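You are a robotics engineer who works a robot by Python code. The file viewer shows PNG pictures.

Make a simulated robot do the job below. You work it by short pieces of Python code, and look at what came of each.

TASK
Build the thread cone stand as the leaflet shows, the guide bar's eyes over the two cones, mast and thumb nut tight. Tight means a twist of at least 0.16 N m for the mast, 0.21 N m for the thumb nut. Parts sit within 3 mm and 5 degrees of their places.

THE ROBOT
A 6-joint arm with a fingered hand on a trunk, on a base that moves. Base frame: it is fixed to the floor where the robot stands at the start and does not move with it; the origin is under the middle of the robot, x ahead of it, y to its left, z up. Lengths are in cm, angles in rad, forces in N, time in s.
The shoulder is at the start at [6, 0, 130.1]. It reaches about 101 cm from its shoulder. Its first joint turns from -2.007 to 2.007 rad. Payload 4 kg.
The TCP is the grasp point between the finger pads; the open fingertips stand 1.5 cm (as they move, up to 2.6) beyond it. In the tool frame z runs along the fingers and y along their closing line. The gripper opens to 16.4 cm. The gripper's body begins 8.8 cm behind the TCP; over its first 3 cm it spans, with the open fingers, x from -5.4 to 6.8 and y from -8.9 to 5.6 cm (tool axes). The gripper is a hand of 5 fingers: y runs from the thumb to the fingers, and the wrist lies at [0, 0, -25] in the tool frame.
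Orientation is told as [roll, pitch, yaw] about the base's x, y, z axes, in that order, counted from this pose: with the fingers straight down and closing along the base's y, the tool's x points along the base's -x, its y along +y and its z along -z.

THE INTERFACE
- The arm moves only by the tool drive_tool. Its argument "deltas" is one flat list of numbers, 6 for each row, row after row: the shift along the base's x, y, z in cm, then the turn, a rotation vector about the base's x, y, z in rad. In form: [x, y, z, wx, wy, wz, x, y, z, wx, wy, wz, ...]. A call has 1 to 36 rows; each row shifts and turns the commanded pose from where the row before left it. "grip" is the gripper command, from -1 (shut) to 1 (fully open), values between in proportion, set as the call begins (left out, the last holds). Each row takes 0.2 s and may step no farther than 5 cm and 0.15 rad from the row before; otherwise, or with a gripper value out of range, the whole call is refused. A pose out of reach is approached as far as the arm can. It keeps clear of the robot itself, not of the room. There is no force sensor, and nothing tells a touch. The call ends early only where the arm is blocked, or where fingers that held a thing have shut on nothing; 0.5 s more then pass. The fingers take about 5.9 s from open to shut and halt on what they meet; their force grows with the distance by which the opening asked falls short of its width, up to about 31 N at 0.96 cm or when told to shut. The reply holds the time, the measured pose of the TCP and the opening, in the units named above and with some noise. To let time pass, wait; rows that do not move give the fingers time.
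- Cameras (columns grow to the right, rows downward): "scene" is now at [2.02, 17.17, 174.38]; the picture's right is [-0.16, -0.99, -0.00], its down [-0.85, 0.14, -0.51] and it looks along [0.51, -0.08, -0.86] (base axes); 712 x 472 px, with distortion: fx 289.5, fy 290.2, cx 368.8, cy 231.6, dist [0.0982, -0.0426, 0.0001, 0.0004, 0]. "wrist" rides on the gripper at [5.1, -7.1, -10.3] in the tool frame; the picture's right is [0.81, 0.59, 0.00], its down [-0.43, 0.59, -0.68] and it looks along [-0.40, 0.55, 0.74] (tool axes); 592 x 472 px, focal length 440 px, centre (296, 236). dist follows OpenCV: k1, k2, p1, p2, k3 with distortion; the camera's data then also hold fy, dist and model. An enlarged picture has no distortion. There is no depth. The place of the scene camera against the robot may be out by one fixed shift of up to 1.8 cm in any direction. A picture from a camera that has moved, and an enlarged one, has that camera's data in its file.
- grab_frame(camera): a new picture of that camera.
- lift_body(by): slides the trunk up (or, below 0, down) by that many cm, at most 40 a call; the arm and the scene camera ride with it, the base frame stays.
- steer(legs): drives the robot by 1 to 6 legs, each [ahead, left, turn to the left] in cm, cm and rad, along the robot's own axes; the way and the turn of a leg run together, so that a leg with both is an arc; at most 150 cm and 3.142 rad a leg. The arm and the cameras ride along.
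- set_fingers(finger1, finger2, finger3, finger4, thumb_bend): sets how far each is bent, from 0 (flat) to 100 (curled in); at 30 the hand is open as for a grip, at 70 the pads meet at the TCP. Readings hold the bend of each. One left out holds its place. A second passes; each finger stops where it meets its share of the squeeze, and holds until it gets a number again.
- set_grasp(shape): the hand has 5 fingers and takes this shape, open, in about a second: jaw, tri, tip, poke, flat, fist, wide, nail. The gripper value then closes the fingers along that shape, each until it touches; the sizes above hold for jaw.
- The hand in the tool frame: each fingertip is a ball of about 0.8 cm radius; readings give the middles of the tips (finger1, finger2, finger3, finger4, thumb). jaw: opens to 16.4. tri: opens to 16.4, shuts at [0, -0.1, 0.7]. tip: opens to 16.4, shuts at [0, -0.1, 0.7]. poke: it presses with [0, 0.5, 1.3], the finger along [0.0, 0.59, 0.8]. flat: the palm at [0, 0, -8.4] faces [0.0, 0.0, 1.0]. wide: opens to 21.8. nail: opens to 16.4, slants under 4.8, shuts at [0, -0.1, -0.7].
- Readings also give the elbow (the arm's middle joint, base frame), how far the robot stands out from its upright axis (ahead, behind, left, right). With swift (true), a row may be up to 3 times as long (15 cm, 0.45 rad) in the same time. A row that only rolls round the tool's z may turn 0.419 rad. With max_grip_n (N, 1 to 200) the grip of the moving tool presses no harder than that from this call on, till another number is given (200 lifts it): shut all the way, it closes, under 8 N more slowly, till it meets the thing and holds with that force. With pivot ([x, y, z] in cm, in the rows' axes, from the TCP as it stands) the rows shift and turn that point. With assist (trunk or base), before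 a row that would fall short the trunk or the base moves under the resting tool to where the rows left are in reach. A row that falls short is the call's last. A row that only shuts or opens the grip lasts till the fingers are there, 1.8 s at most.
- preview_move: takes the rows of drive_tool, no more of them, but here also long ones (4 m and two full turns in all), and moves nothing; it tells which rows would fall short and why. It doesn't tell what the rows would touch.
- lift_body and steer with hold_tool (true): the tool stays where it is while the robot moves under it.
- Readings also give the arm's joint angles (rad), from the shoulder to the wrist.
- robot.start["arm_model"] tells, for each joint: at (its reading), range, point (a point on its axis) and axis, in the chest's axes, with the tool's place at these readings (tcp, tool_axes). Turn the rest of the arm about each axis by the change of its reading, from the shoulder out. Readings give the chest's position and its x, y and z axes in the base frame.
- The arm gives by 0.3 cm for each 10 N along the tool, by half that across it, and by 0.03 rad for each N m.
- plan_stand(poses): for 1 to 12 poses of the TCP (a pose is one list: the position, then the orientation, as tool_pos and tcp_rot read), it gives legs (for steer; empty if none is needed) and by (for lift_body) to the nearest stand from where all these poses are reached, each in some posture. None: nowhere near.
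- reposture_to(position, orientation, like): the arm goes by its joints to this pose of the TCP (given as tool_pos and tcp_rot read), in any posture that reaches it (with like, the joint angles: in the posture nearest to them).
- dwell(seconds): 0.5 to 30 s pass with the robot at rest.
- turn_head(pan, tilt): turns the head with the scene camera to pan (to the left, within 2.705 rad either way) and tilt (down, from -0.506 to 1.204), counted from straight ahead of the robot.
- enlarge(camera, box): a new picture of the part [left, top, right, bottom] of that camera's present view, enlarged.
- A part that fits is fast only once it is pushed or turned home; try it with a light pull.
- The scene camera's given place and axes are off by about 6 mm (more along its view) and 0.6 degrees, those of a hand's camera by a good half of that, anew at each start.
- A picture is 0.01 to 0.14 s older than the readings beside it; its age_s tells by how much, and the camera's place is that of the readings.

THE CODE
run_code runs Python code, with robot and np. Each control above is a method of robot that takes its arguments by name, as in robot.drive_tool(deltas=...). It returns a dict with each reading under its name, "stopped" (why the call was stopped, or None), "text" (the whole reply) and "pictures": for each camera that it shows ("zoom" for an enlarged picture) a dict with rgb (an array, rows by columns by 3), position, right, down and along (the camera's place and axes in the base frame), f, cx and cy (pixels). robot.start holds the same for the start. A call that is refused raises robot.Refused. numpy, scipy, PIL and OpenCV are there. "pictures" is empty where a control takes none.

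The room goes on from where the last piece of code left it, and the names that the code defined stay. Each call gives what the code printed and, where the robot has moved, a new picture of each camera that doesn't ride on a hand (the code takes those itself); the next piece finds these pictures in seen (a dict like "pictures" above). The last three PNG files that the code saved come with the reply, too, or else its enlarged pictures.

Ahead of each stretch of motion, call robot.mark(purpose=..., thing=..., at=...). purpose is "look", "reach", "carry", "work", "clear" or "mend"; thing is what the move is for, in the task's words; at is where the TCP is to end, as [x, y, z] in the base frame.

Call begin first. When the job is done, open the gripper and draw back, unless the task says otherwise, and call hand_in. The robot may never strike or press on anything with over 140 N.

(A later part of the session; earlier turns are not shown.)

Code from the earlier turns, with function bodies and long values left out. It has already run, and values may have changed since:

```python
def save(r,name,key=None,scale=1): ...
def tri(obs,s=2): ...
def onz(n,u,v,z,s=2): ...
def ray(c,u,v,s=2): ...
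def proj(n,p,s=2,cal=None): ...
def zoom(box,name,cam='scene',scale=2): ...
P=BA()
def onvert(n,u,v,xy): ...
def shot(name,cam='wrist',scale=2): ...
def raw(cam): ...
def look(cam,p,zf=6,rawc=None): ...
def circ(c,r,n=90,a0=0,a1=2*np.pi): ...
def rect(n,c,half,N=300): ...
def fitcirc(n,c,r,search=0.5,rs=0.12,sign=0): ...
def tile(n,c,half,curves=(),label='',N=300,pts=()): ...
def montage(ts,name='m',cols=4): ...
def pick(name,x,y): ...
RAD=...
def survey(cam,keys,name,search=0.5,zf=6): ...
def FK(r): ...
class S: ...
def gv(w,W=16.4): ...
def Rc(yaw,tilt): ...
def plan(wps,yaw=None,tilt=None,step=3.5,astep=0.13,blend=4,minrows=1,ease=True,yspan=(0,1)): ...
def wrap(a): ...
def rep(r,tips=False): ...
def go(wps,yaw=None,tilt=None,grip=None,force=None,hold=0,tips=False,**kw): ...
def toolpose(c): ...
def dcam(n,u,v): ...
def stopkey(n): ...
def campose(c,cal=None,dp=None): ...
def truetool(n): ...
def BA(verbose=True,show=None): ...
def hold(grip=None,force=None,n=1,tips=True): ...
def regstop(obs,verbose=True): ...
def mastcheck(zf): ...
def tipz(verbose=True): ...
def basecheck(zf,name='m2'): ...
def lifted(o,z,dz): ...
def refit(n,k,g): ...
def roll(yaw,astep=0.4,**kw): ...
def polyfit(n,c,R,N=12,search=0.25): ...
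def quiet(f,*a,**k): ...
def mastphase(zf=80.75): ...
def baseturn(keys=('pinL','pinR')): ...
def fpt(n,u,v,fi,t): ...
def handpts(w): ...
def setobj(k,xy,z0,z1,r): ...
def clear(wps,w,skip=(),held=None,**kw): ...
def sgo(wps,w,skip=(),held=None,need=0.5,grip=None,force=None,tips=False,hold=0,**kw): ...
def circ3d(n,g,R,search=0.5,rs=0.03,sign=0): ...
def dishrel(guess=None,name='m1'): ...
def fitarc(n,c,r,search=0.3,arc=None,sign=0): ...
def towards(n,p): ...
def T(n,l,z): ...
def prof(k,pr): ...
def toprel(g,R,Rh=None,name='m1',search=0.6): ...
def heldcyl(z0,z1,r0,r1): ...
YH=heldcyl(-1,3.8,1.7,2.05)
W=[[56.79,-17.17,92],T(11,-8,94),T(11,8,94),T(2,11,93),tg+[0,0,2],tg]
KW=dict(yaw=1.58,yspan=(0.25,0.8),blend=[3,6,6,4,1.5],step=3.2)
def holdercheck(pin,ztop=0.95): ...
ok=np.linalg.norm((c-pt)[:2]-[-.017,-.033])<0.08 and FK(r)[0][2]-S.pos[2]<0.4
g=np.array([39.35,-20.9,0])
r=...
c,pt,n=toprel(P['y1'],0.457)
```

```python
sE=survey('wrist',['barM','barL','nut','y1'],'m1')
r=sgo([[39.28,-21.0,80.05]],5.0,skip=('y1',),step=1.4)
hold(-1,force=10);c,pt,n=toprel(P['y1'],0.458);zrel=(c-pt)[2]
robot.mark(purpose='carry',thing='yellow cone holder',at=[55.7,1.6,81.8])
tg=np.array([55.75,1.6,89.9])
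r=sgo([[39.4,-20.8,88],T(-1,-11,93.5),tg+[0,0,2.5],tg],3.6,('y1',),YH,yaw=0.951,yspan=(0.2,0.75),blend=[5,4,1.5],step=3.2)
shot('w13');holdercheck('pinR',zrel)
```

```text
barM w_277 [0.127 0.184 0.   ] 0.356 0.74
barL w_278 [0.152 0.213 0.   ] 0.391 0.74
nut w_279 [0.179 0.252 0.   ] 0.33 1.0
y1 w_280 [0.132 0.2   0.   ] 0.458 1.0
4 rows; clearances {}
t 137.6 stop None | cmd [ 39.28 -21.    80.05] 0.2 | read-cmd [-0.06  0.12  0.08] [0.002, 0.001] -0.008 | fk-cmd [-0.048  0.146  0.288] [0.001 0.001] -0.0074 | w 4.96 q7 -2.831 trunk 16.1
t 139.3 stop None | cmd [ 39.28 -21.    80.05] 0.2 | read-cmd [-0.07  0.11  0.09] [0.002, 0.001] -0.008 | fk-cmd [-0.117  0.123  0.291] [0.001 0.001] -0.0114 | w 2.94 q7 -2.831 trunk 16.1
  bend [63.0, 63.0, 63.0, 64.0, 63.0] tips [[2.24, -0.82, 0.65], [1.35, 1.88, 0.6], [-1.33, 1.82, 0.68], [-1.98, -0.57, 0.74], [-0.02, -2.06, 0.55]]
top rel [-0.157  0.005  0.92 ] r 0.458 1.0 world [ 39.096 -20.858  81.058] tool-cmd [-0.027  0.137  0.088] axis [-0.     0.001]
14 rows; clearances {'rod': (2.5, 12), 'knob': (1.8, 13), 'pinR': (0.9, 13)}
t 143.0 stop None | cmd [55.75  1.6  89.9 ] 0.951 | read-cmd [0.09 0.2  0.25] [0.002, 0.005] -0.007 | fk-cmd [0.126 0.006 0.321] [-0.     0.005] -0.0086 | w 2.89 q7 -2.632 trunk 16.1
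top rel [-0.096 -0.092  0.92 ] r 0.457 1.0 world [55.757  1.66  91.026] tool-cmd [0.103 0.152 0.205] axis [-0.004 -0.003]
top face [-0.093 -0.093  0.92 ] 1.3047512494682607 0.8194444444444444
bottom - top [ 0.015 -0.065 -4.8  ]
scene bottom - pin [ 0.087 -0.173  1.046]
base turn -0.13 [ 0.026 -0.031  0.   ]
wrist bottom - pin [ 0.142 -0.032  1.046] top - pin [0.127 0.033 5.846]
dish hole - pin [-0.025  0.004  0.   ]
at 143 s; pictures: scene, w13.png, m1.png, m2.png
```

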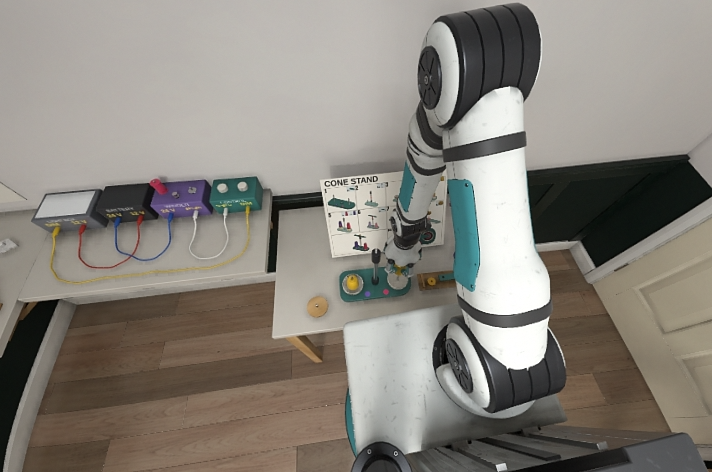

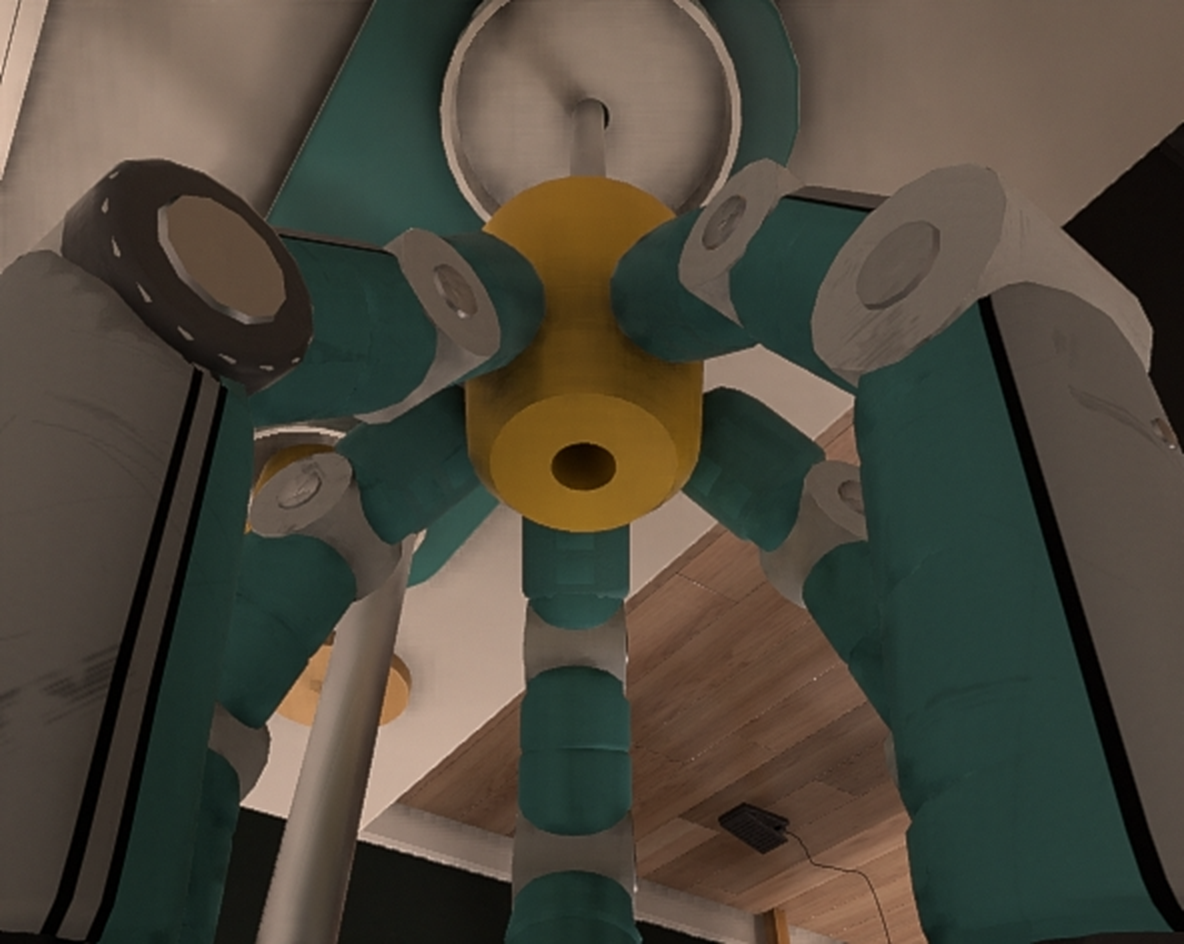

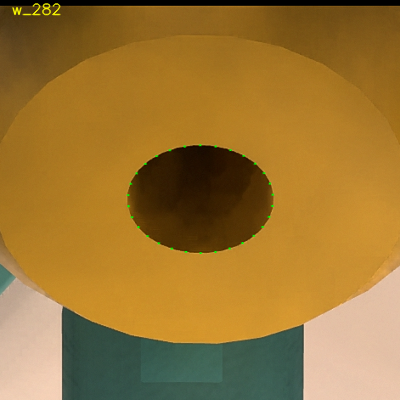

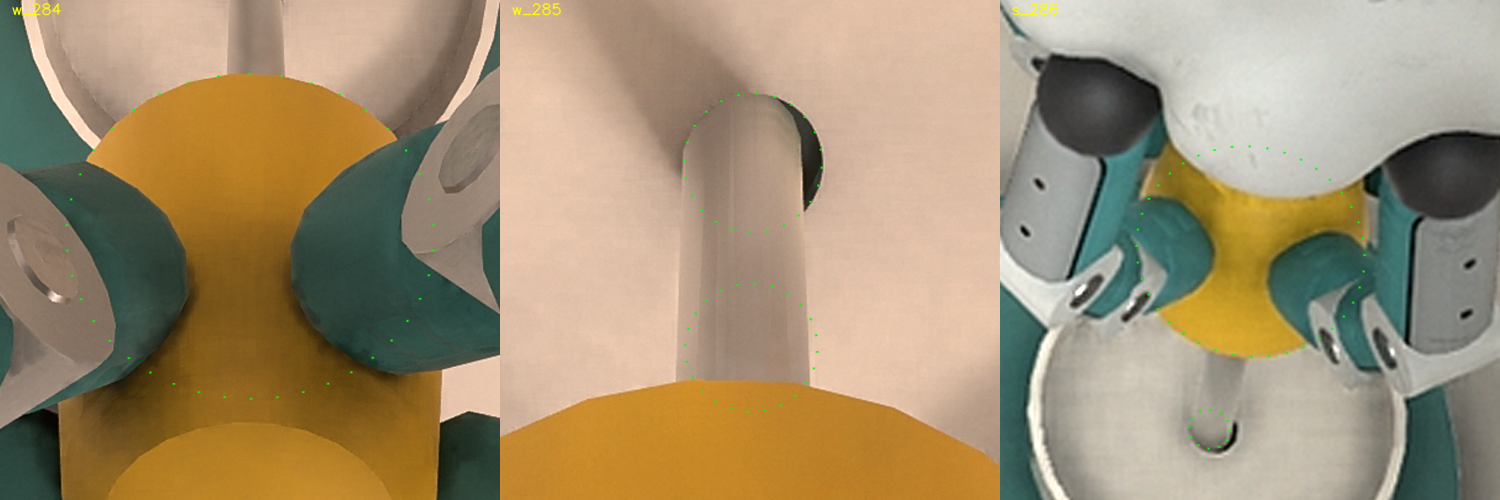

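```python
r=go([[55.71,1.67,89.3],[55.71,1.67,88.0]],step=0.6,blend=0.3)
pt,_=truetool(raw('wrist'));c,pt,n=toprel(pt+[0,0,.92],0.458)
ok=np.linalg.norm((c-pt)[:2]-[-.096,-.092])<0.08 and FK(r)[0][2]-S.pos[2]<0.5
if ok:
    r=sgo([[55.74,1.63,81.75]],3.6,('y1','pinR'),step=1.3,tips=True)
    pt,_=truetool(raw('wrist'));c,pt,n=toprel(pt+[0,0,.92],1.31,search=0.3)
shot('w13')
```

```text
t 144.7 stop None | cmd [55.71  1.67 88.  ] 0.951 | read-cmd [ 0.16 -0.02  0.05] [0.002, 0.005] -0.007 | fk-cmd [ 0.08  -0.051  0.141] [-0.     0.005] -0.0065 | w 2.89 q7 -2.602 trunk 16.1
top rel [-0.091 -0.092  0.92 ] r 0.457 1.0 world [55.602  1.689 88.873] tool-cmd [-0.016  0.112 -0.047] axis [-0.003 -0.002]
7 rows; clearances {'rod': (2.5, 6), 'knob': (1.8, 3), 'foot': (3.1, 6), 'dish1': (1.4, 6)}
t 146.4 stop None | cmd [55.74  1.63 81.75] 0.951 | read-cmd [-0.02  0.01  0.11] [0.002, 0.005] -0.007 | fk-cmd [-0.116 -0.01   0.175] [0.002 0.006] -0.0073 | w 2.88 q7 -2.723 trunk 16.1
  bend [63.0, 63.0, 63.0, 64.0, 63.0] tips [[2.15, -0.75, 0.66], [1.36, 1.9, 0.59], [-1.33, 1.82, 0.68], [-2.03, -0.67, 0.61], [-0.02, -2.06, 0.55]]
top rel [-0.087 -0.104  0.92 ] r 1.309 0.67 world [55.596  1.611 82.744] tool-cmd [-0.057  0.085  0.074] axis [-0.004 -0.001]
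at 146 s; pictures: scene, m1.png, w13.png
```

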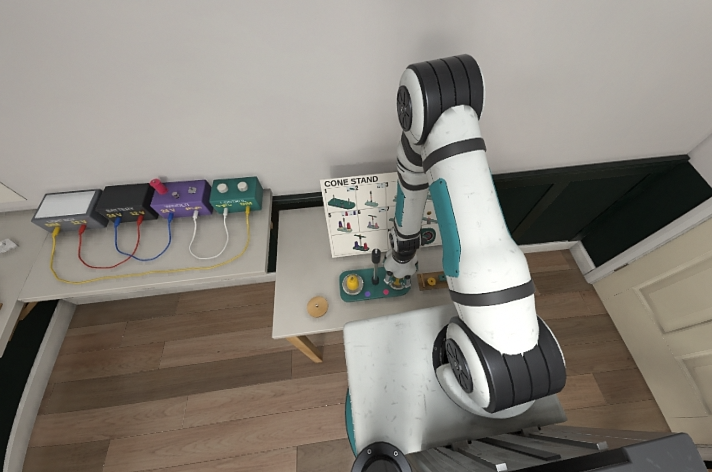

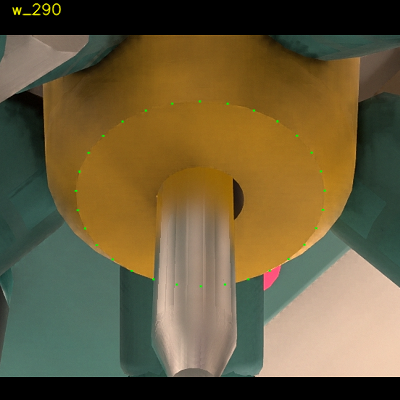

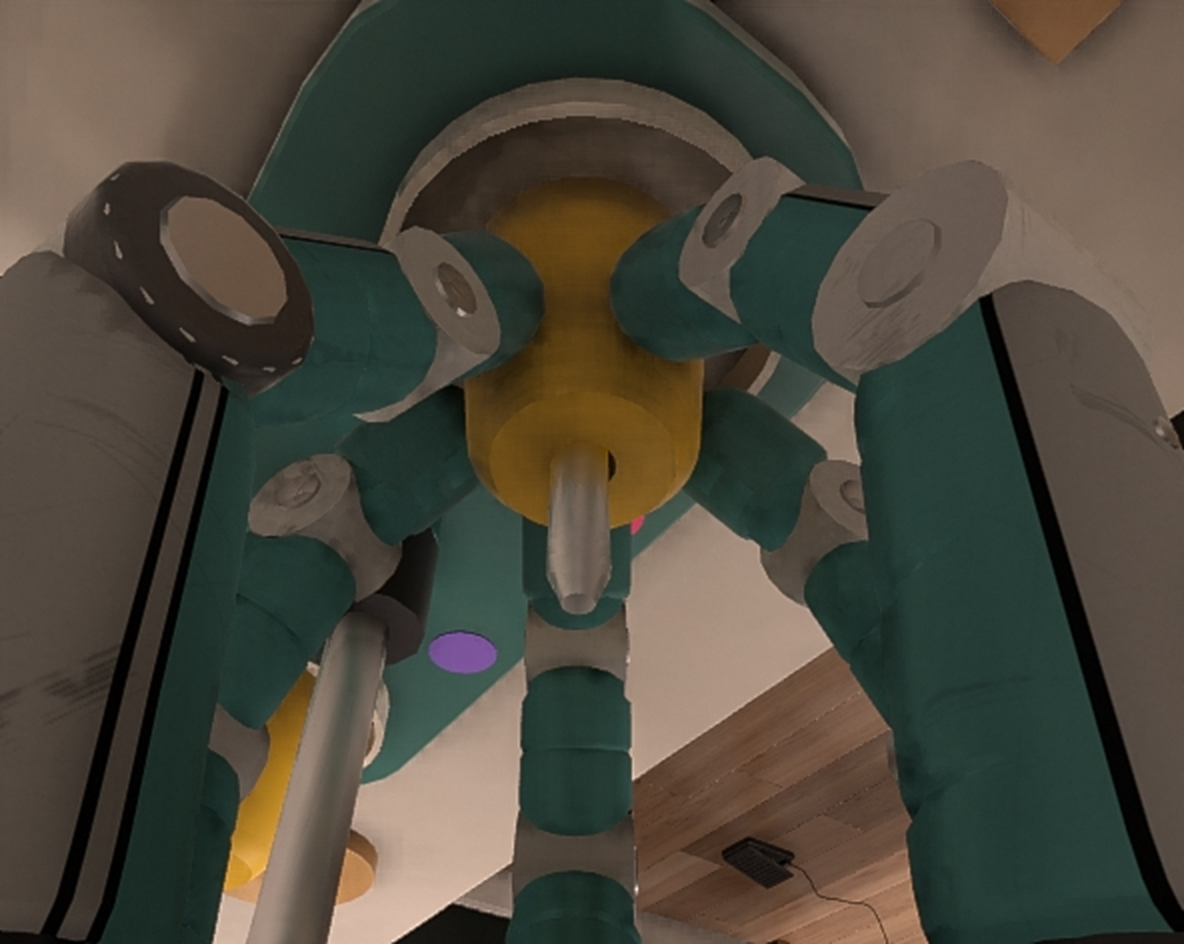

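```python
robot.mark(purpose='clear',thing='yellow cone holder',at=[55.7,1.6,90])
hold(gv(5.7));toprel([*P['pinR'][:2],82.77],1.31,search=0.3);toprel(P['pinR'],0.2,search=0.3)
setobj('y1',P['pinR'],78,82.8,2.0)
robot.mark(purpose='reach',thing='purple cone',at=[54.45,-24.3,84.8])
g=np.array([54.48,-24.27,0])
r=sgo([[55.7,1.6,93],g+[0,0,95],g+[0,0,89.3]],5.7,need=0.2,yaw=0.52,yspan=(0.22,0.7),blend=[6,4],step=3.5,tips=True)
shot('w13');c,pt,n=toprel(P['purple'],1.11)
```

```text
t 147.8 stop None | cmd [55.74  1.63 81.75] 0.951 | read-cmd [ 0.02  0.15 -0.02] [0.002, 0.005] -0.007 | fk-cmd [-0.059 -0.004  0.113] [0.001 0.006] -0.0083 | w 5.64 q7 -2.728 trunk 16.1
  bend [56.0, 56.0, 56.0, 56.0, 56.0] tips [[3.55, -1.12, 0.56], [2.08, 2.94, 0.73], [-2.22, 2.9, 0.69], [-3.4, -1.09, 0.68], [-0.1, -3.59, 0.66]]
top rel [-0.049 -0.121  1.018] r 1.306 0.71 world [55.53   1.586 82.77 ] tool-cmd [-0.161  0.077  0.002] axis [-0.006 -0.002]
top rel [ 0.007 -0.087  3.428] r 0.202 0.94 world [55.585  1.621 85.179] tool-cmd [-0.161  0.077  0.002] axis [-0.006 -0.002]
14 rows; clearances {'rod': (2.5, 0), 'knob': (1.8, 1), 'foot': (2.9, 0), 'pinR': (2.3, 0), 'dish1': (1.8, 0), 'y1': (0.7, 0), 'purple': (1.9, 13), 'purplem': (2.1, 13)}
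t 151.6 stop None | cmd [ 54.48 -24.27  89.3 ] 0.52 | read-cmd [-0.07  0.21  0.21] [0.004, 0.001] -0.007 | fk-cmd [-0.124  0.315  0.322] [0.002 0.   ] -0.0083 | w 5.62 q7 -2.875 trunk 16.1
  bend [56.0, 56.0, 56.0, 56.0, 56.0] tips [[3.55, -1.12, 0.56], [2.16, 2.93, 0.7], [-2.22, 2.9, 0.69], [-3.47, -1.1, 0.73], [-0.1, -3.59, 0.66]]
top rel [ 0.113 -0.153 -2.054] r 1.11 0.92 world [ 54.493 -24.151  87.282] tool-cmd [-0.101  0.273  0.036] axis [-0.001  0.005]
at 152 s; pictures: scene, w13.png, m1.png
```

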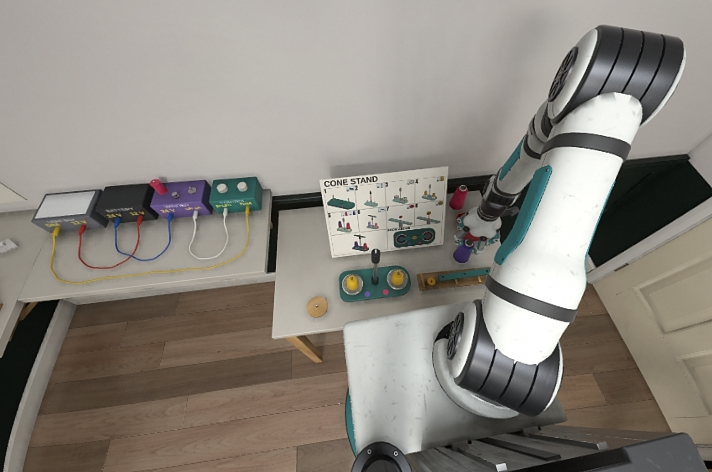

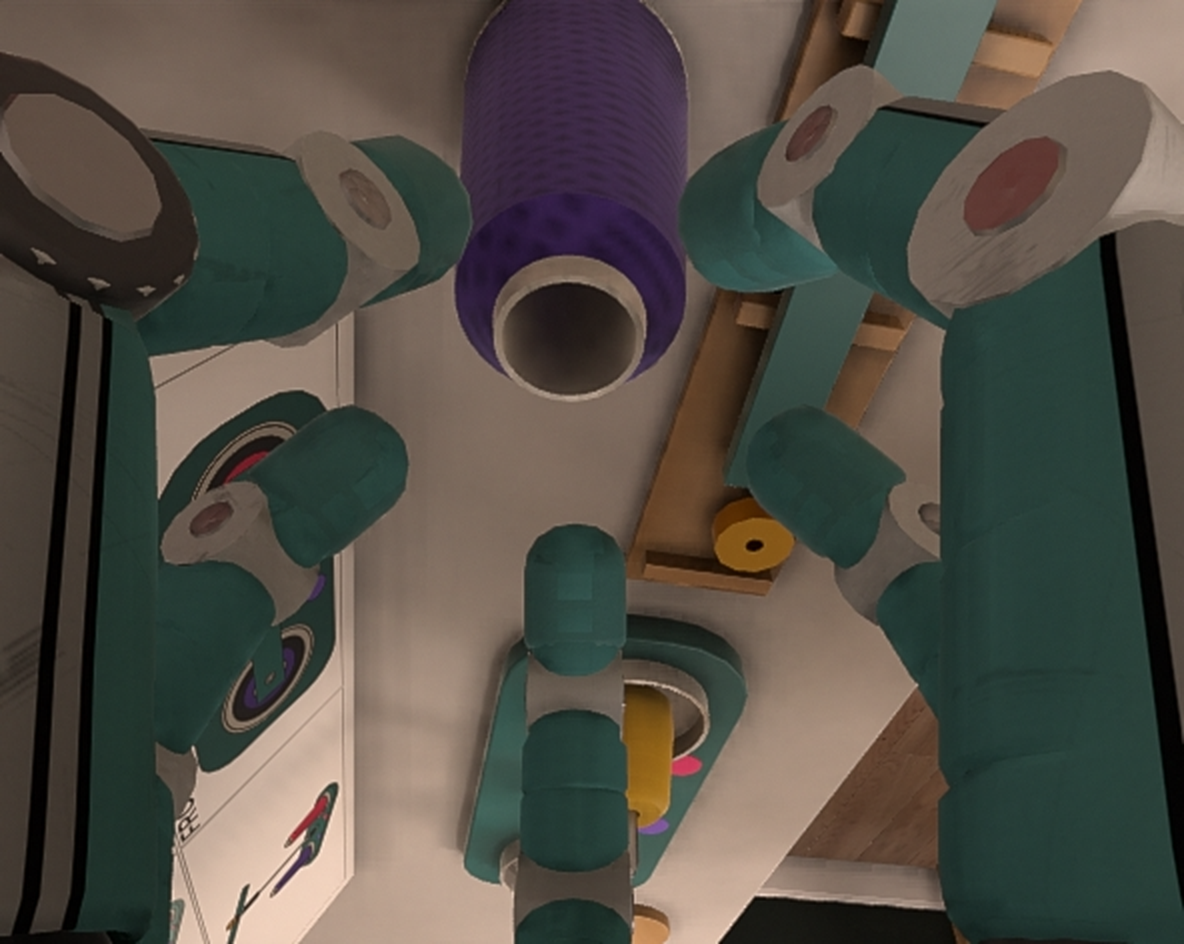

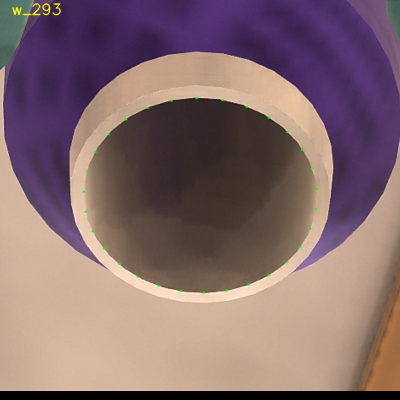

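```python
r=sgo([[54.55,-24.38,84.8]],5.7,skip=('purple','purplem','purpleb'),step=1.6)
hold(-1,force=15);c,pt,n=toprel(P['purple'],1.11);zrel=(c-pt)[2]
CH=heldcyl(-1,8.6,2.05,2.8)
robot.mark(purpose='carry',thing='purple cone',at=[60.4,16.5,86.5])
tg=np.array([60.42,16.48,94.4])
W=[[54.55,-24.38,93],T(11,-8,97.5),T(11,8,97.5),T(2,11,97),tg+[0,0,2],tg];KW=dict(yaw=1.58,yspan=(0.25,0.8),blend=[5,6,6,4,1.5],step=3.3)
r=sgo(W,4.3,('purple','purplem','purpleb'),CH,tips=True,**KW);shot('w13')
def conecheck(pin,zrel):
    rc=raw('wrist');pt,Rt=truetool(rc);c,pt,n=toprel(pt+[0,0,zrel],1.11)
    b=c-[0,0,11];nb=look('wrist',b,2.4,rc);cb=fitarc(nb,b,2.82,0.4,(towards(nb,b),1.1));print('bottom - top',cb-c)
    ns=look('scene',b,6);cs=fitarc(ns,b,2.82,0.4,(towards(ns,b),1.4));print('scene bottom - pin',cs-P[pin]);print('wrist bottom - pin',cb-P[pin],'top - pin',c-P[pin])
    montage([tile(nb,cb,3.8,[circ(cb,2.82,40)],N=500),tile(ns,cs,5.5,[circ(cs,2.82,40)],N=500)],'m2')
conecheck('pinL',zrel)
```

```text
5 rows; clearances {}
t 153.0 stop None | cmd [ 54.55 -24.38  84.8 ] 0.52 | read-cmd [ 0.12  0.22 -0.05] [0.004, 0.001] -0.007 | fk-cmd [0.025 0.2   0.143] [ 0.002 -0.   ] -0.0093 | w 5.62 q7 -2.876 trunk 16.1
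t 154.7 stop None | cmd [ 54.55 -24.38  84.8 ] 0.52 | read-cmd [ 0.1   0.24 -0.08] [0.004, 0.001] -0.007 | fk-cmd [-0.055  0.274  0.107] [0.003 0.001] -0.0084 | w 3.59 q7 -2.875 trunk 16.1
  bend [62.0, 61.0, 61.0, 62.0, 62.0] tips [[2.47, -0.71, 0.56], [1.73, 2.17, 0.7], [-1.53, 2.18, 0.66], [-2.41, -0.62, 0.71], [0.02, -2.33, 0.6]]
top rel [-0.119 -0.073  2.625] r 1.121 0.82 world [ 54.495 -24.289  87.282] tool-cmd [ 0.064  0.164 -0.143] axis [-0.003  0.005]
21 rows; clearances {'rod': (2.6, 19), 'knob': (1.9, 19), 'pinL': (0.6, 20), 'y2': (3.0, 20)}
t 159.9 stop None | cmd [60.42 16.48 94.4 ] 1.58 | read-cmd [0.25 0.29 0.18] [0.003, 0.006] -0.005 | fk-cmd [0.087 0.365 0.272] [0.004 0.006] -0.0059 | w 3.6 q7 -2.873 trunk 16.1
  bend [62.0, 61.0, 61.0, 62.0, 62.0] tips [[2.47, -0.71, 0.56], [1.66, 2.17, 0.68], [-1.65, 2.16, 0.64], [-2.41, -0.62, 0.71], [0.02, -2.33, 0.6]]
top rel [-0.008 -0.098  2.625] r 1.118 0.94 world [60.737 16.772 97.162] tool-cmd [0.325 0.391 0.137] axis [-0.006 -0.003]
bottom - top [ -0.198   0.045 -11.   ]
scene bottom - pin [ 0.238 -0.005  0.993]
wrist bottom - pin [0.193 0.248 0.993] top - pin [ 0.391  0.203 11.993]
at 160 s; pictures: scene, w13.png, m1.png, m2.png
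```

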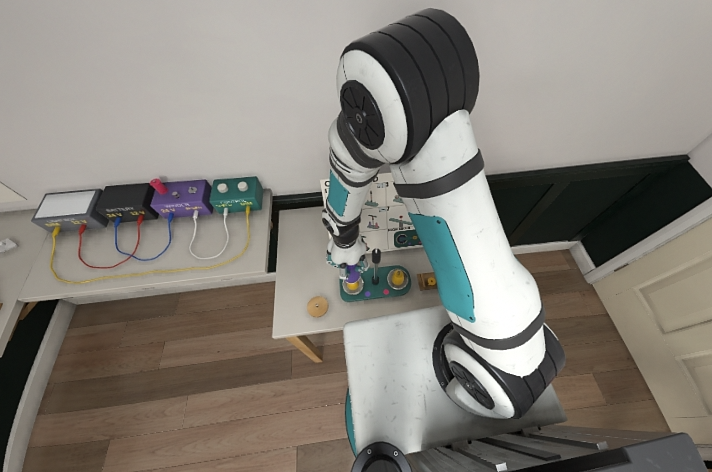

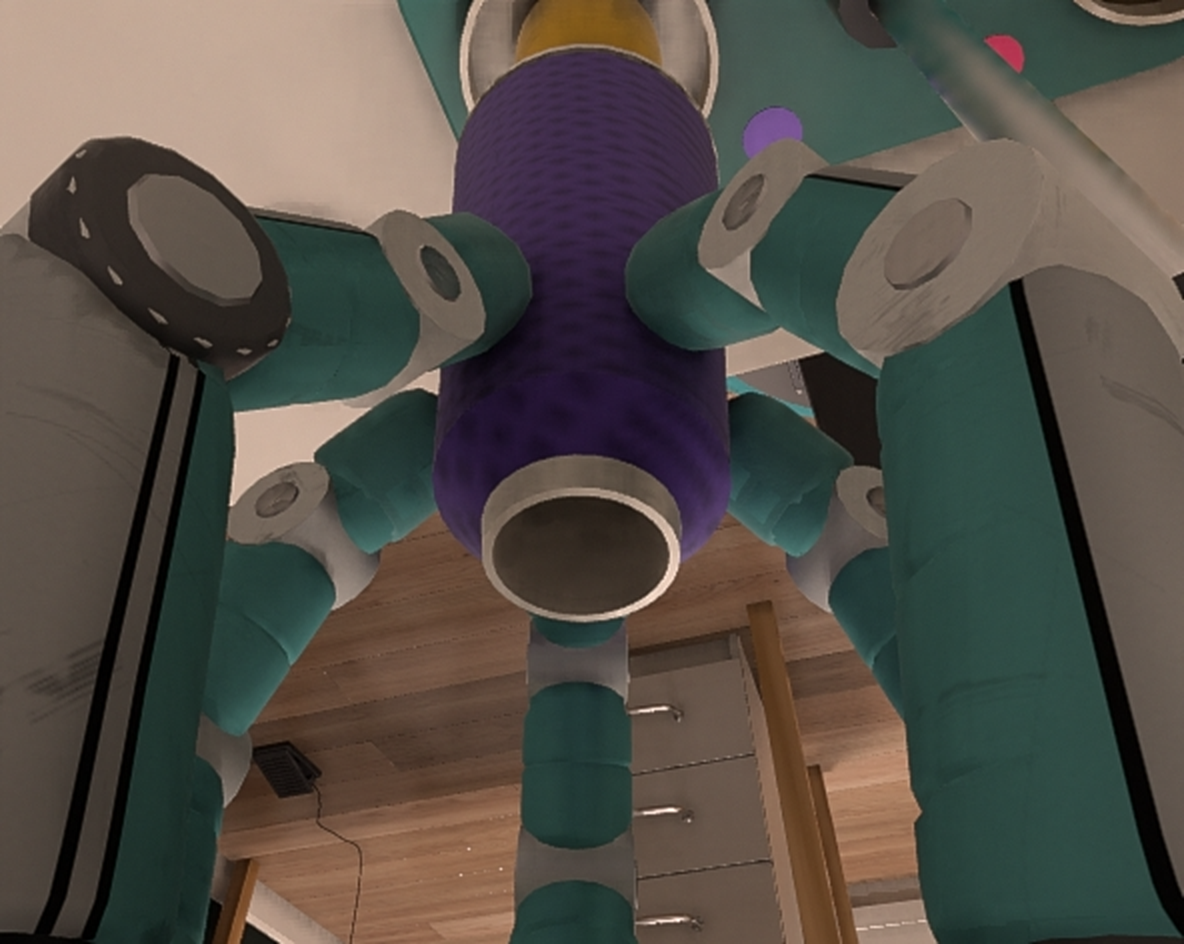

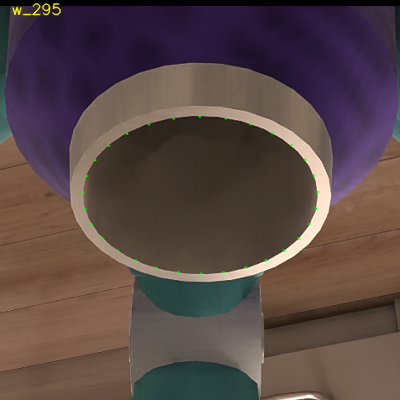

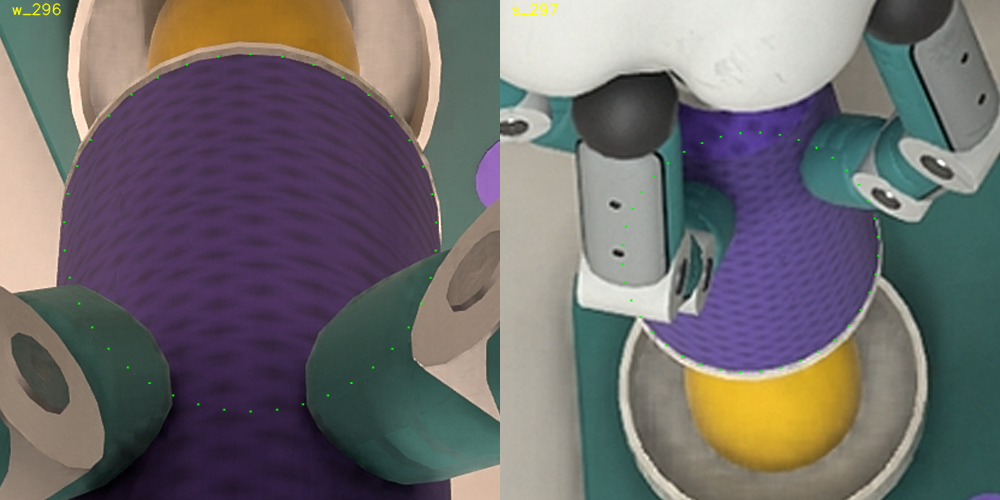

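```python
r=sgo([[60.3,16.45,92],[60.33,16.45,86.45]],4.3,('purple','purplem','purpleb','pinL','y2'),step=1.4,blend=1,tips=True)
pt,_=truetool(raw('wrist'));c,pt,n=toprel(pt+[0,0,zrel],1.11);shot('w13')
```

```text
8 rows; clearances {'rod': (2.4, 2), 'knob': (1.7, 4)}
t 161.8 stop None | cmd [60.33 16.45 86.45] 1.58 | read-cmd [0.22 0.13 0.08] [0.003, 0.006] -0.003 | fk-cmd [-0.067  0.238  0.142] [0.005 0.006] -0.0056 | w 3.6 q7 -2.864 trunk 16.1
  bend [62.0, 61.0, 61.0, 62.0, 62.0] tips [[2.47, -0.71, 0.56], [1.66, 2.17, 0.68], [-1.65, 2.16, 0.64], [-2.41, -0.62, 0.71], [0.02, -2.33, 0.6]]
top rel [-0.009 -0.101  2.625] r 1.118 0.99 world [60.456 16.587 88.908] tool-cmd [ 0.136  0.238 -0.167] axis [-0.006 -0.004]
at 162 s; pictures: scene, m1.png, w13.png
```

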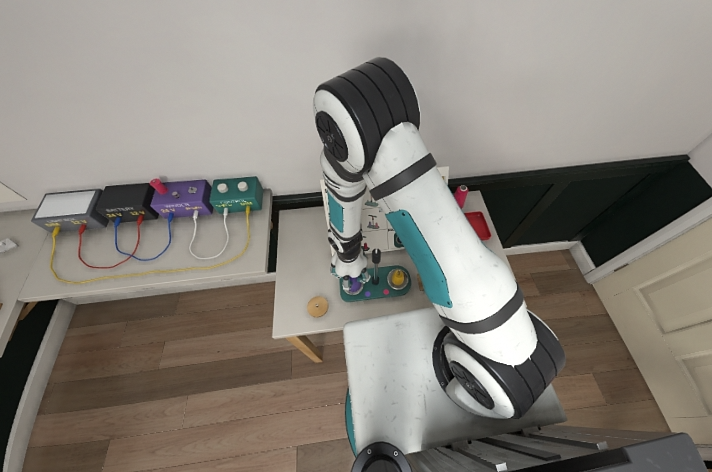

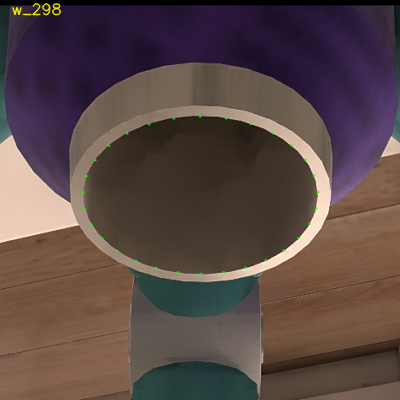

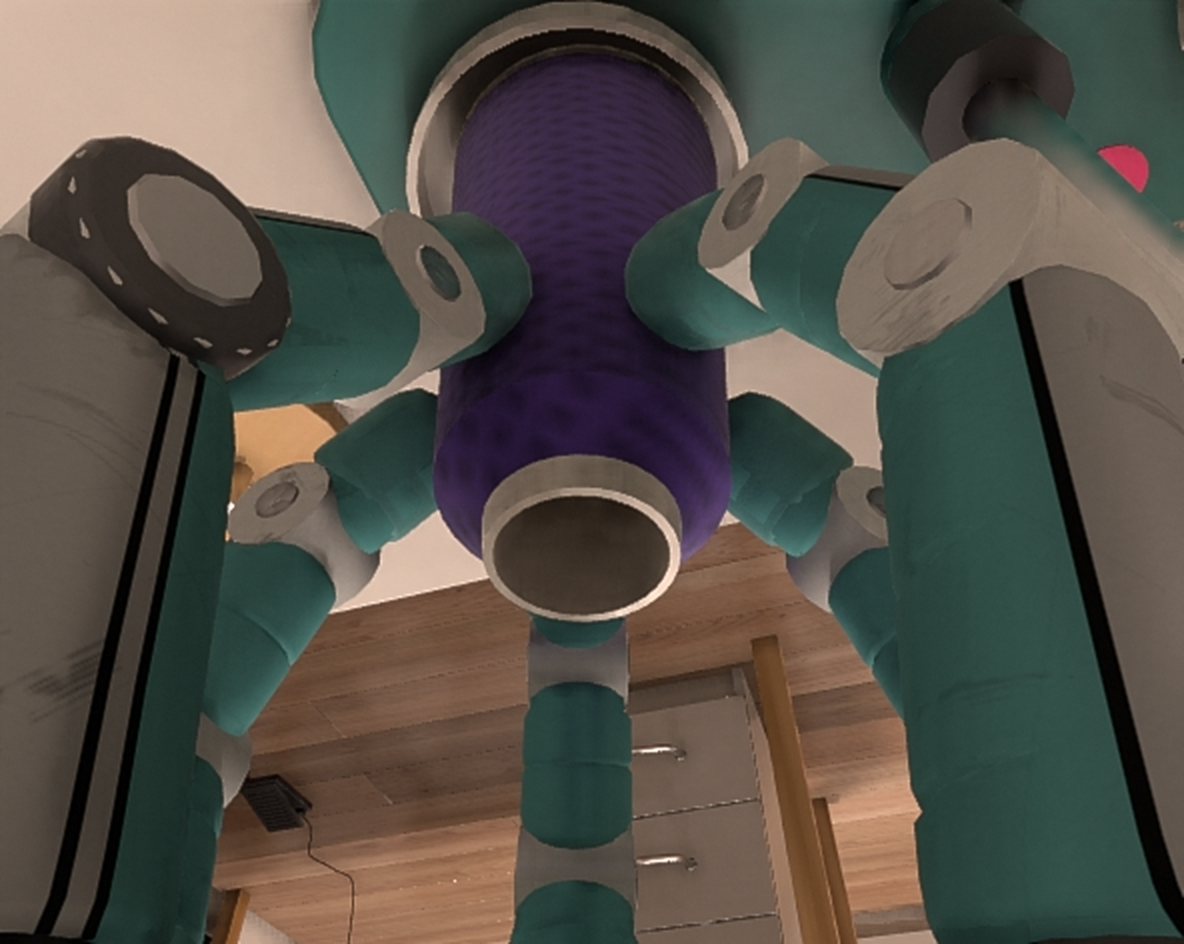

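```python
def conecenter(pin,zrel):
    rc=raw('wrist');pt,Rt=truetool(rc);c,pt,n=toprel(pt+[0,0,zrel],1.11)
    b=c-[0,0,10.6];nb=look('wrist',b,2.0,rc);cb=fitarc(nb,b,2.8,0.4,(towards(nb,b),1.5),sign=1)
    d=np.array([*P[pin][:2],78.87]);cd=fitarc(nb,d,3.405,0.4,(towards(nb,b),1.6),sign=1)
    ns=look('scene',b,6);cs=fitarc(ns,b,2.8,0.4,(towards(ns,b),1.4),sign=1);ds=fitarc(ns,d,3.405,0.3,(towards(ns,b),1.7),sign=1)
    print('wrist: cone-dish',cb-cd,'top-dish',c-cd,'| scene: cone-dish',cs-ds,'dish-pin',ds-d-[0.025,-0.04,0])
    montage([tile(nb,cb,4.5,[circ(cb,2.8,40),circ(cd,3.405,40)],N=500),tile(ns,cs,5.5,[circ(cs,2.8,40),circ(ds,3.405,40)],N=500)],'m2')
conecenter('pinL',zrel)
```

```text
top rel [-0.009 -0.101  2.625] r 1.118 0.99 world [60.456 16.587 88.908] tool-cmd [ 0.136  0.238 -0.167] axis [-0.006 -0.004]
wrist: cone-dish [-0.067 -0.122 -0.562] top-dish [ 0.012 -0.097 10.038] | scene: cone-dish [-0.269  0.379 -0.562] dish-pin [-0.045  0.064  0.   ]
at 162 s; pictures: m1.png, m2.png
```

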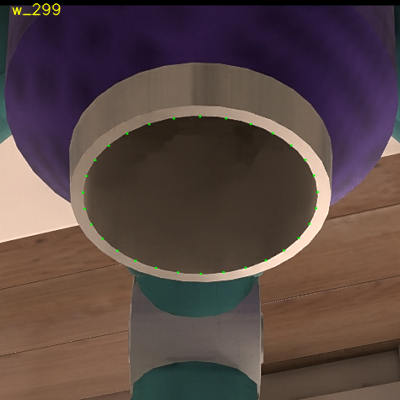

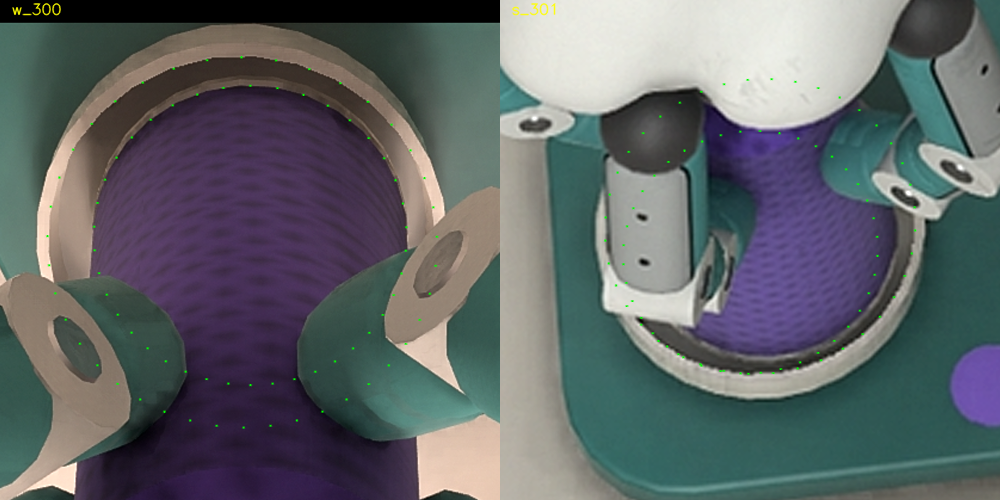

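```python
r=go([[60.39,16.49,86.15]],step=0.3)
pt,_=truetool(raw('wrist'));c,pt,n=toprel(pt+[0,0,zrel],1.11)
robot.mark(purpose='clear',thing='purple cone',at=[60.4,16.5,93])
hold(gv(5.7));pt,_=truetool(raw('wrist'));c,pt,n=toprel(pt+[0,0,zrel],1.11)
k='purple';setobj(k,P['pinL'],78,89,1.3);setobj(k+'m',P['pinL'],78,87.9,2.15);setobj(k+'b',P['pinL'],78,84.2,2.55)
robot.mark(purpose='reach',thing='pink cone',at=[75.1,-35.6,84.8])
g=np.array([74.95,-35.55,0])
W=[[60.42,16.5,94],T(6,10,94),T(12,3,94),T(11,-22,94),T(17,-38,94.5),g+[0,0,94],g+[0,0,89.3]];KW=dict(yaw=0.32,yspan=(0.12,0.7),blend=[2.5,4,5,8,8,3],step=3.6)
clear(W,5.7,**KW)
```

```text
t 162.4 stop None | cmd [60.39 16.49 86.15] 1.58 | read-cmd [0.22 0.14 0.22] [0.003, 0.006] -0.005 | fk-cmd [0.022 0.202 0.39 ] [0.001 0.005] -0.0046 | w 3.6 q7 -2.866 trunk 16.1
top rel [-0.062 -0.089  2.625] r 1.119 1.0 world [60.384 16.454 89.038] tool-cmd [0.056 0.054 0.263] axis [-0.005 -0.004]
t 163.9 stop None | cmd [60.39 16.49 86.15] 1.58 | read-cmd [ 0.08 -0.06  0.27] [0.003, 0.006] -0.003 | fk-cmd [-0.028  0.223  0.226] [0.003 0.006] -0.0056 | w 5.76 q7 -2.862 trunk 16.1
  bend [56.0, 56.0, 56.0, 56.0, 56.0] tips [[3.49, -1.06, 0.59], [2.25, 2.99, 0.69], [-2.11, 2.99, 0.65], [-3.53, -1.11, 0.67], [0.02, -3.69, 0.75]]
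top rel [-0.228 -0.004  2.625] r 1.145 1.0 world [60.215 16.581 88.803] tool-cmd [0.053 0.094 0.028] axis [-0.006 -0.005]
24 rows; clearances {'rod': (1.9, 3), 'knob': (1.2, 3), 'pinL': (2.5, 0), 'y2': (2.7, 0), 'purple': (1.5, 1), 'purpleb': (1.3, 0), 'pink': (1.8, 23), 'purplem': (0.6, 0), 'pinkm': (2.0, 23), 'leaflet': (2.2, 20)}
at 164 s; pictures: scene, m1.png
```

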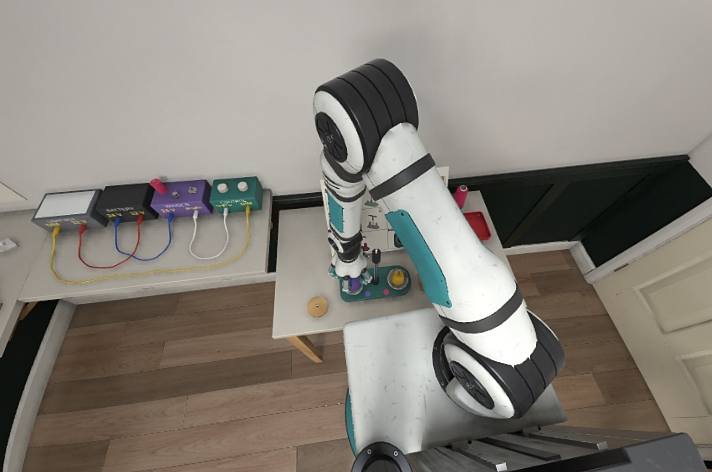

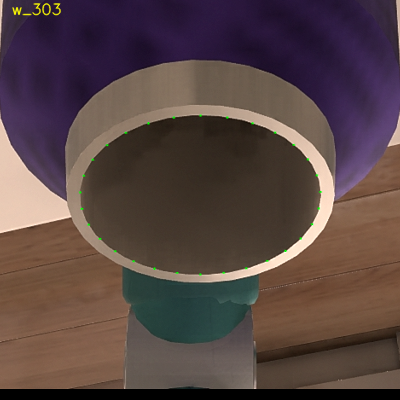

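```python
W[1]=T(6,10.5,94);KW['yaw']=0.55
r=sgo(W,5.7,need=0.5,**KW);shot('w13');c,pt,n=toprel(P['pink'],1.11)
P['purpleF']=np.array([*P['pinL'][:2],88.98]);RAD['purpleF']=1.11;P['mtip']=np.array([*P['stud'][:2],102.78]);RAD['mtip']=0.2
s=survey('scene',['purpleF','dotP','dotR','pinR'],'m2')
```

```text
24 rows; clearances {'rod': (2.1, 3), 'knob': (1.4, 3), 'pinL': (2.5, 0), 'y2': (2.7, 0), 'purple': (1.5, 1), 'purpleb': (1.3, 0), 'pink': (1.8, 23), 'purplem': (0.6, 0), 'pinkm': (2.0, 23), 'leaflet': (2.3, 21)}
t 169.9 stop None | cmd [ 74.95 -35.55  89.3 ] 0.55 | read-cmd [0.12 0.06 0.04] [0.003, 0.003] -0.005 | fk-cmd [0.06  0.028 0.182] [0.003 0.004] -0.0064 | w 5.7 q7 -2.803 trunk 16.1
top rel [ 0.211  0.098 -1.998] r 1.116 1.0 world [ 75.263 -35.349  87.28 ] tool-cmd [ 0.102  0.103 -0.023] axis [-0.007  0.004]
purpleF s_305 [-0.015 -0.138  0.   ] 1.111 1.0
dotP s_306 [ 0.029 -0.032  0.   ] 0.906 1.0
dotR s_307 [ 0.02  -0.014  0.   ] 0.916 1.0
pinR s_308 [ 0.017 -0.037  0.   ] 0.2 1.0
at 170 s; pictures: scene, w13.png, m1.png, m2.png
```

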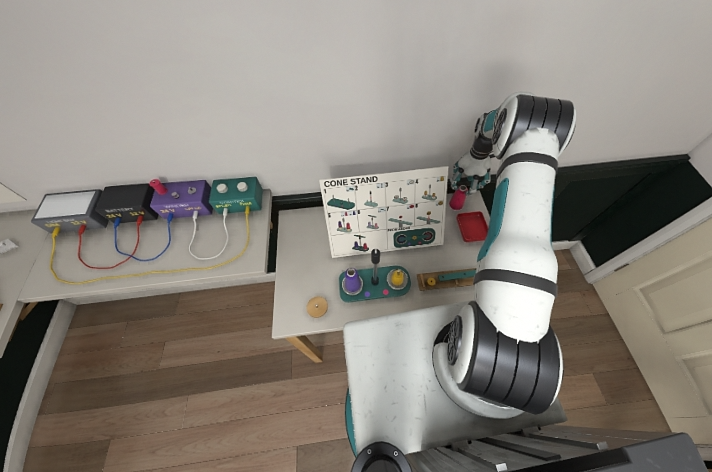

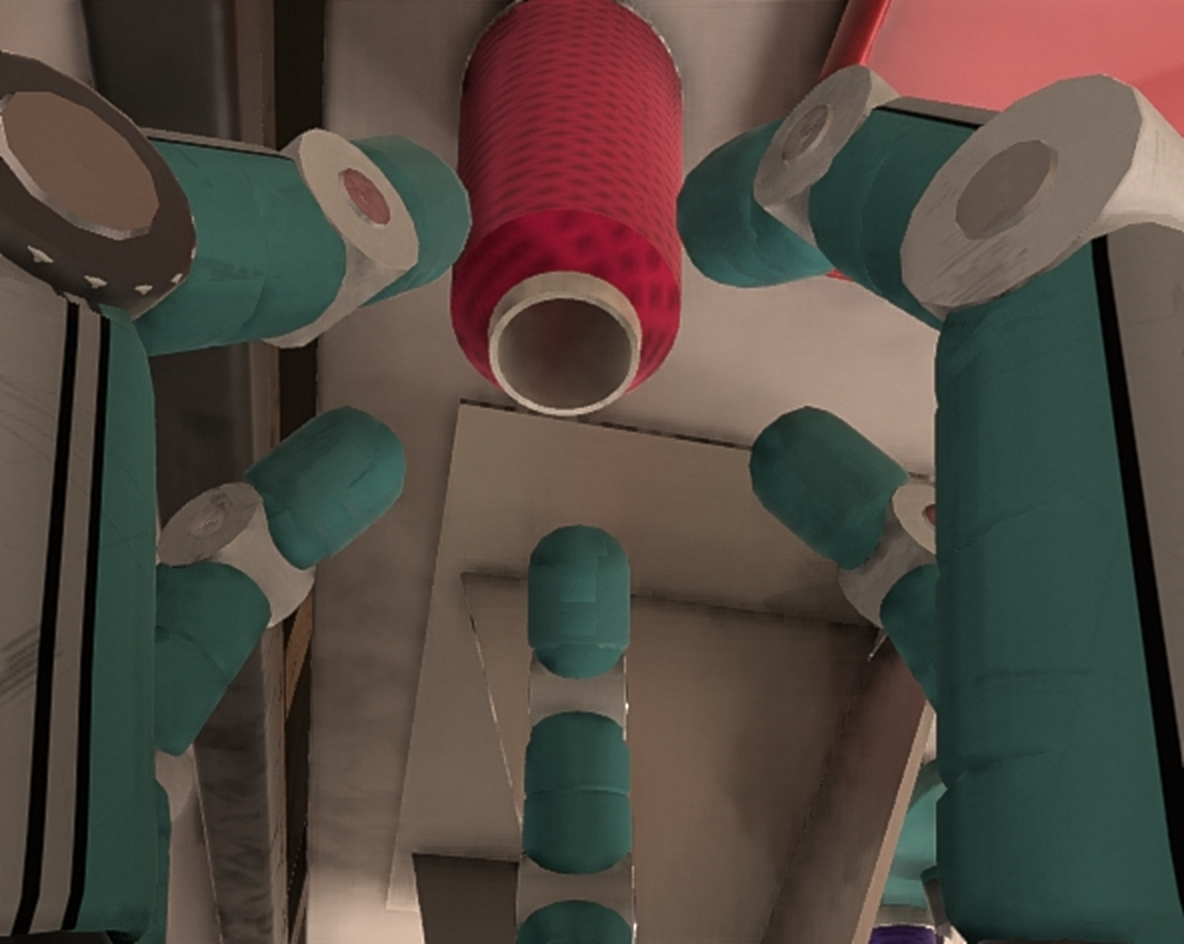

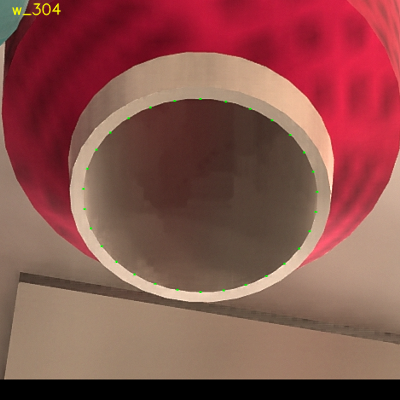

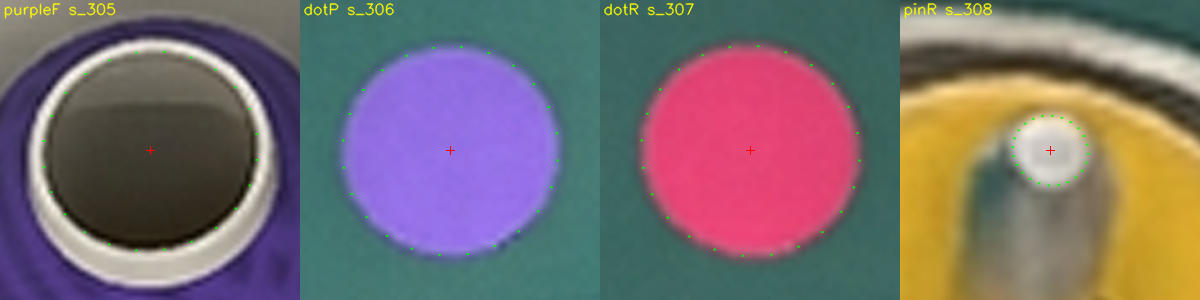

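```python
sk=('pink','pinkm','pinkb')
r=sgo([[75.15,-35.47,84.8]],5.7,skip=sk,step=1.6)
hold(-1,force=15);c,pt,n=toprel(P['pink'],1.11);zrel=(c-pt)[2]
robot.mark(purpose='carry',thing='pink cone',at=[55.7,1.6,86.3])
tg=np.array([55.65,1.6,94.4])
W=[[75.15,-35.47,92],T(15,-37,95.5),T(2,-14,97),tg+[0,0,2],tg];KW=dict(yaw=0.951,yspan=(0.3,0.8),blend=[4,8,5,1.5],step=3.3)
r=sgo(W,4.3,sk,CH,tips=True,**KW);conecheck('pinR',zrel)
```

```text
5 rows; clearances {}
t 171.4 stop None | cmd [ 75.15 -35.47  84.8 ] 0.55 | read-cmd [-0.15  0.03  0.01] [0.005, 0.003] -0.005 | fk-cmd [-0.064  0.059  0.159] [0.004 0.005] -0.0063 | w 5.7 q7 -2.801 trunk 16.1
t 173.1 stop None | cmd [ 75.15 -35.47  84.8 ] 0.55 | read-cmd [-0.17  0.03 -0.04] [0.005, 0.005] -0.005 | fk-cmd [-0.055  0.05   0.073] [0.004 0.004] -0.0063 | w 3.83 q7 -2.801 trunk 16.1
  bend [62.0, 61.0, 60.0, 61.0, 61.0] tips [[2.28, -0.79, 0.7], [1.6, 2.11, 0.61], [-1.56, 2.34, 0.67], [-2.6, -0.81, 0.61], [-0.03, -2.5, 0.55]]
top rel [0.079 0.023 2.592] r 1.121 0.97 world [ 75.229 -35.324  87.28 ] tool-cmd [ 0.     0.123 -0.113] axis [-0.006  0.004]
19 rows; clearances {'rod': (2.8, 18), 'knob': (2.1, 18), 'pinR': (0.6, 18), 'y1': (3.0, 18), 'leaflet': (2.5, 3)}
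t 178.1 stop None | cmd [55.65  1.6  94.4 ] 0.951 | read-cmd [ 0.2   0.39 -0.03] [0.004, 0.002] -0.012 | fk-cmd [ 0.133  0.561 -0.022] [ 0. -0.] -0.0113 | w 3.8 q7 -2.672 trunk 16.1
  bend [62.0, 61.0, 61.0, 61.0, 61.0] tips [[2.27, -0.75, 0.62], [1.6, 2.11, 0.61], [-1.56, 2.34, 0.67], [-2.6, -0.81, 0.61], [-0.03, -2.5, 0.55]]
top rel [0.059 0.075 2.592] r 1.123 0.97 world [55.849  2.06  96.862] tool-cmd [ 0.14   0.385 -0.13 ] axis [-0.004  0.004]
bottom - top [  0.045  -0.056 -11.   ]
scene bottom - pin [0.208 0.297 0.683]
wrist bottom - pin [0.264 0.377 0.683] top - pin [ 0.22   0.433 11.683]
at 178 s; pictures: scene, m1.png, m2.png
```

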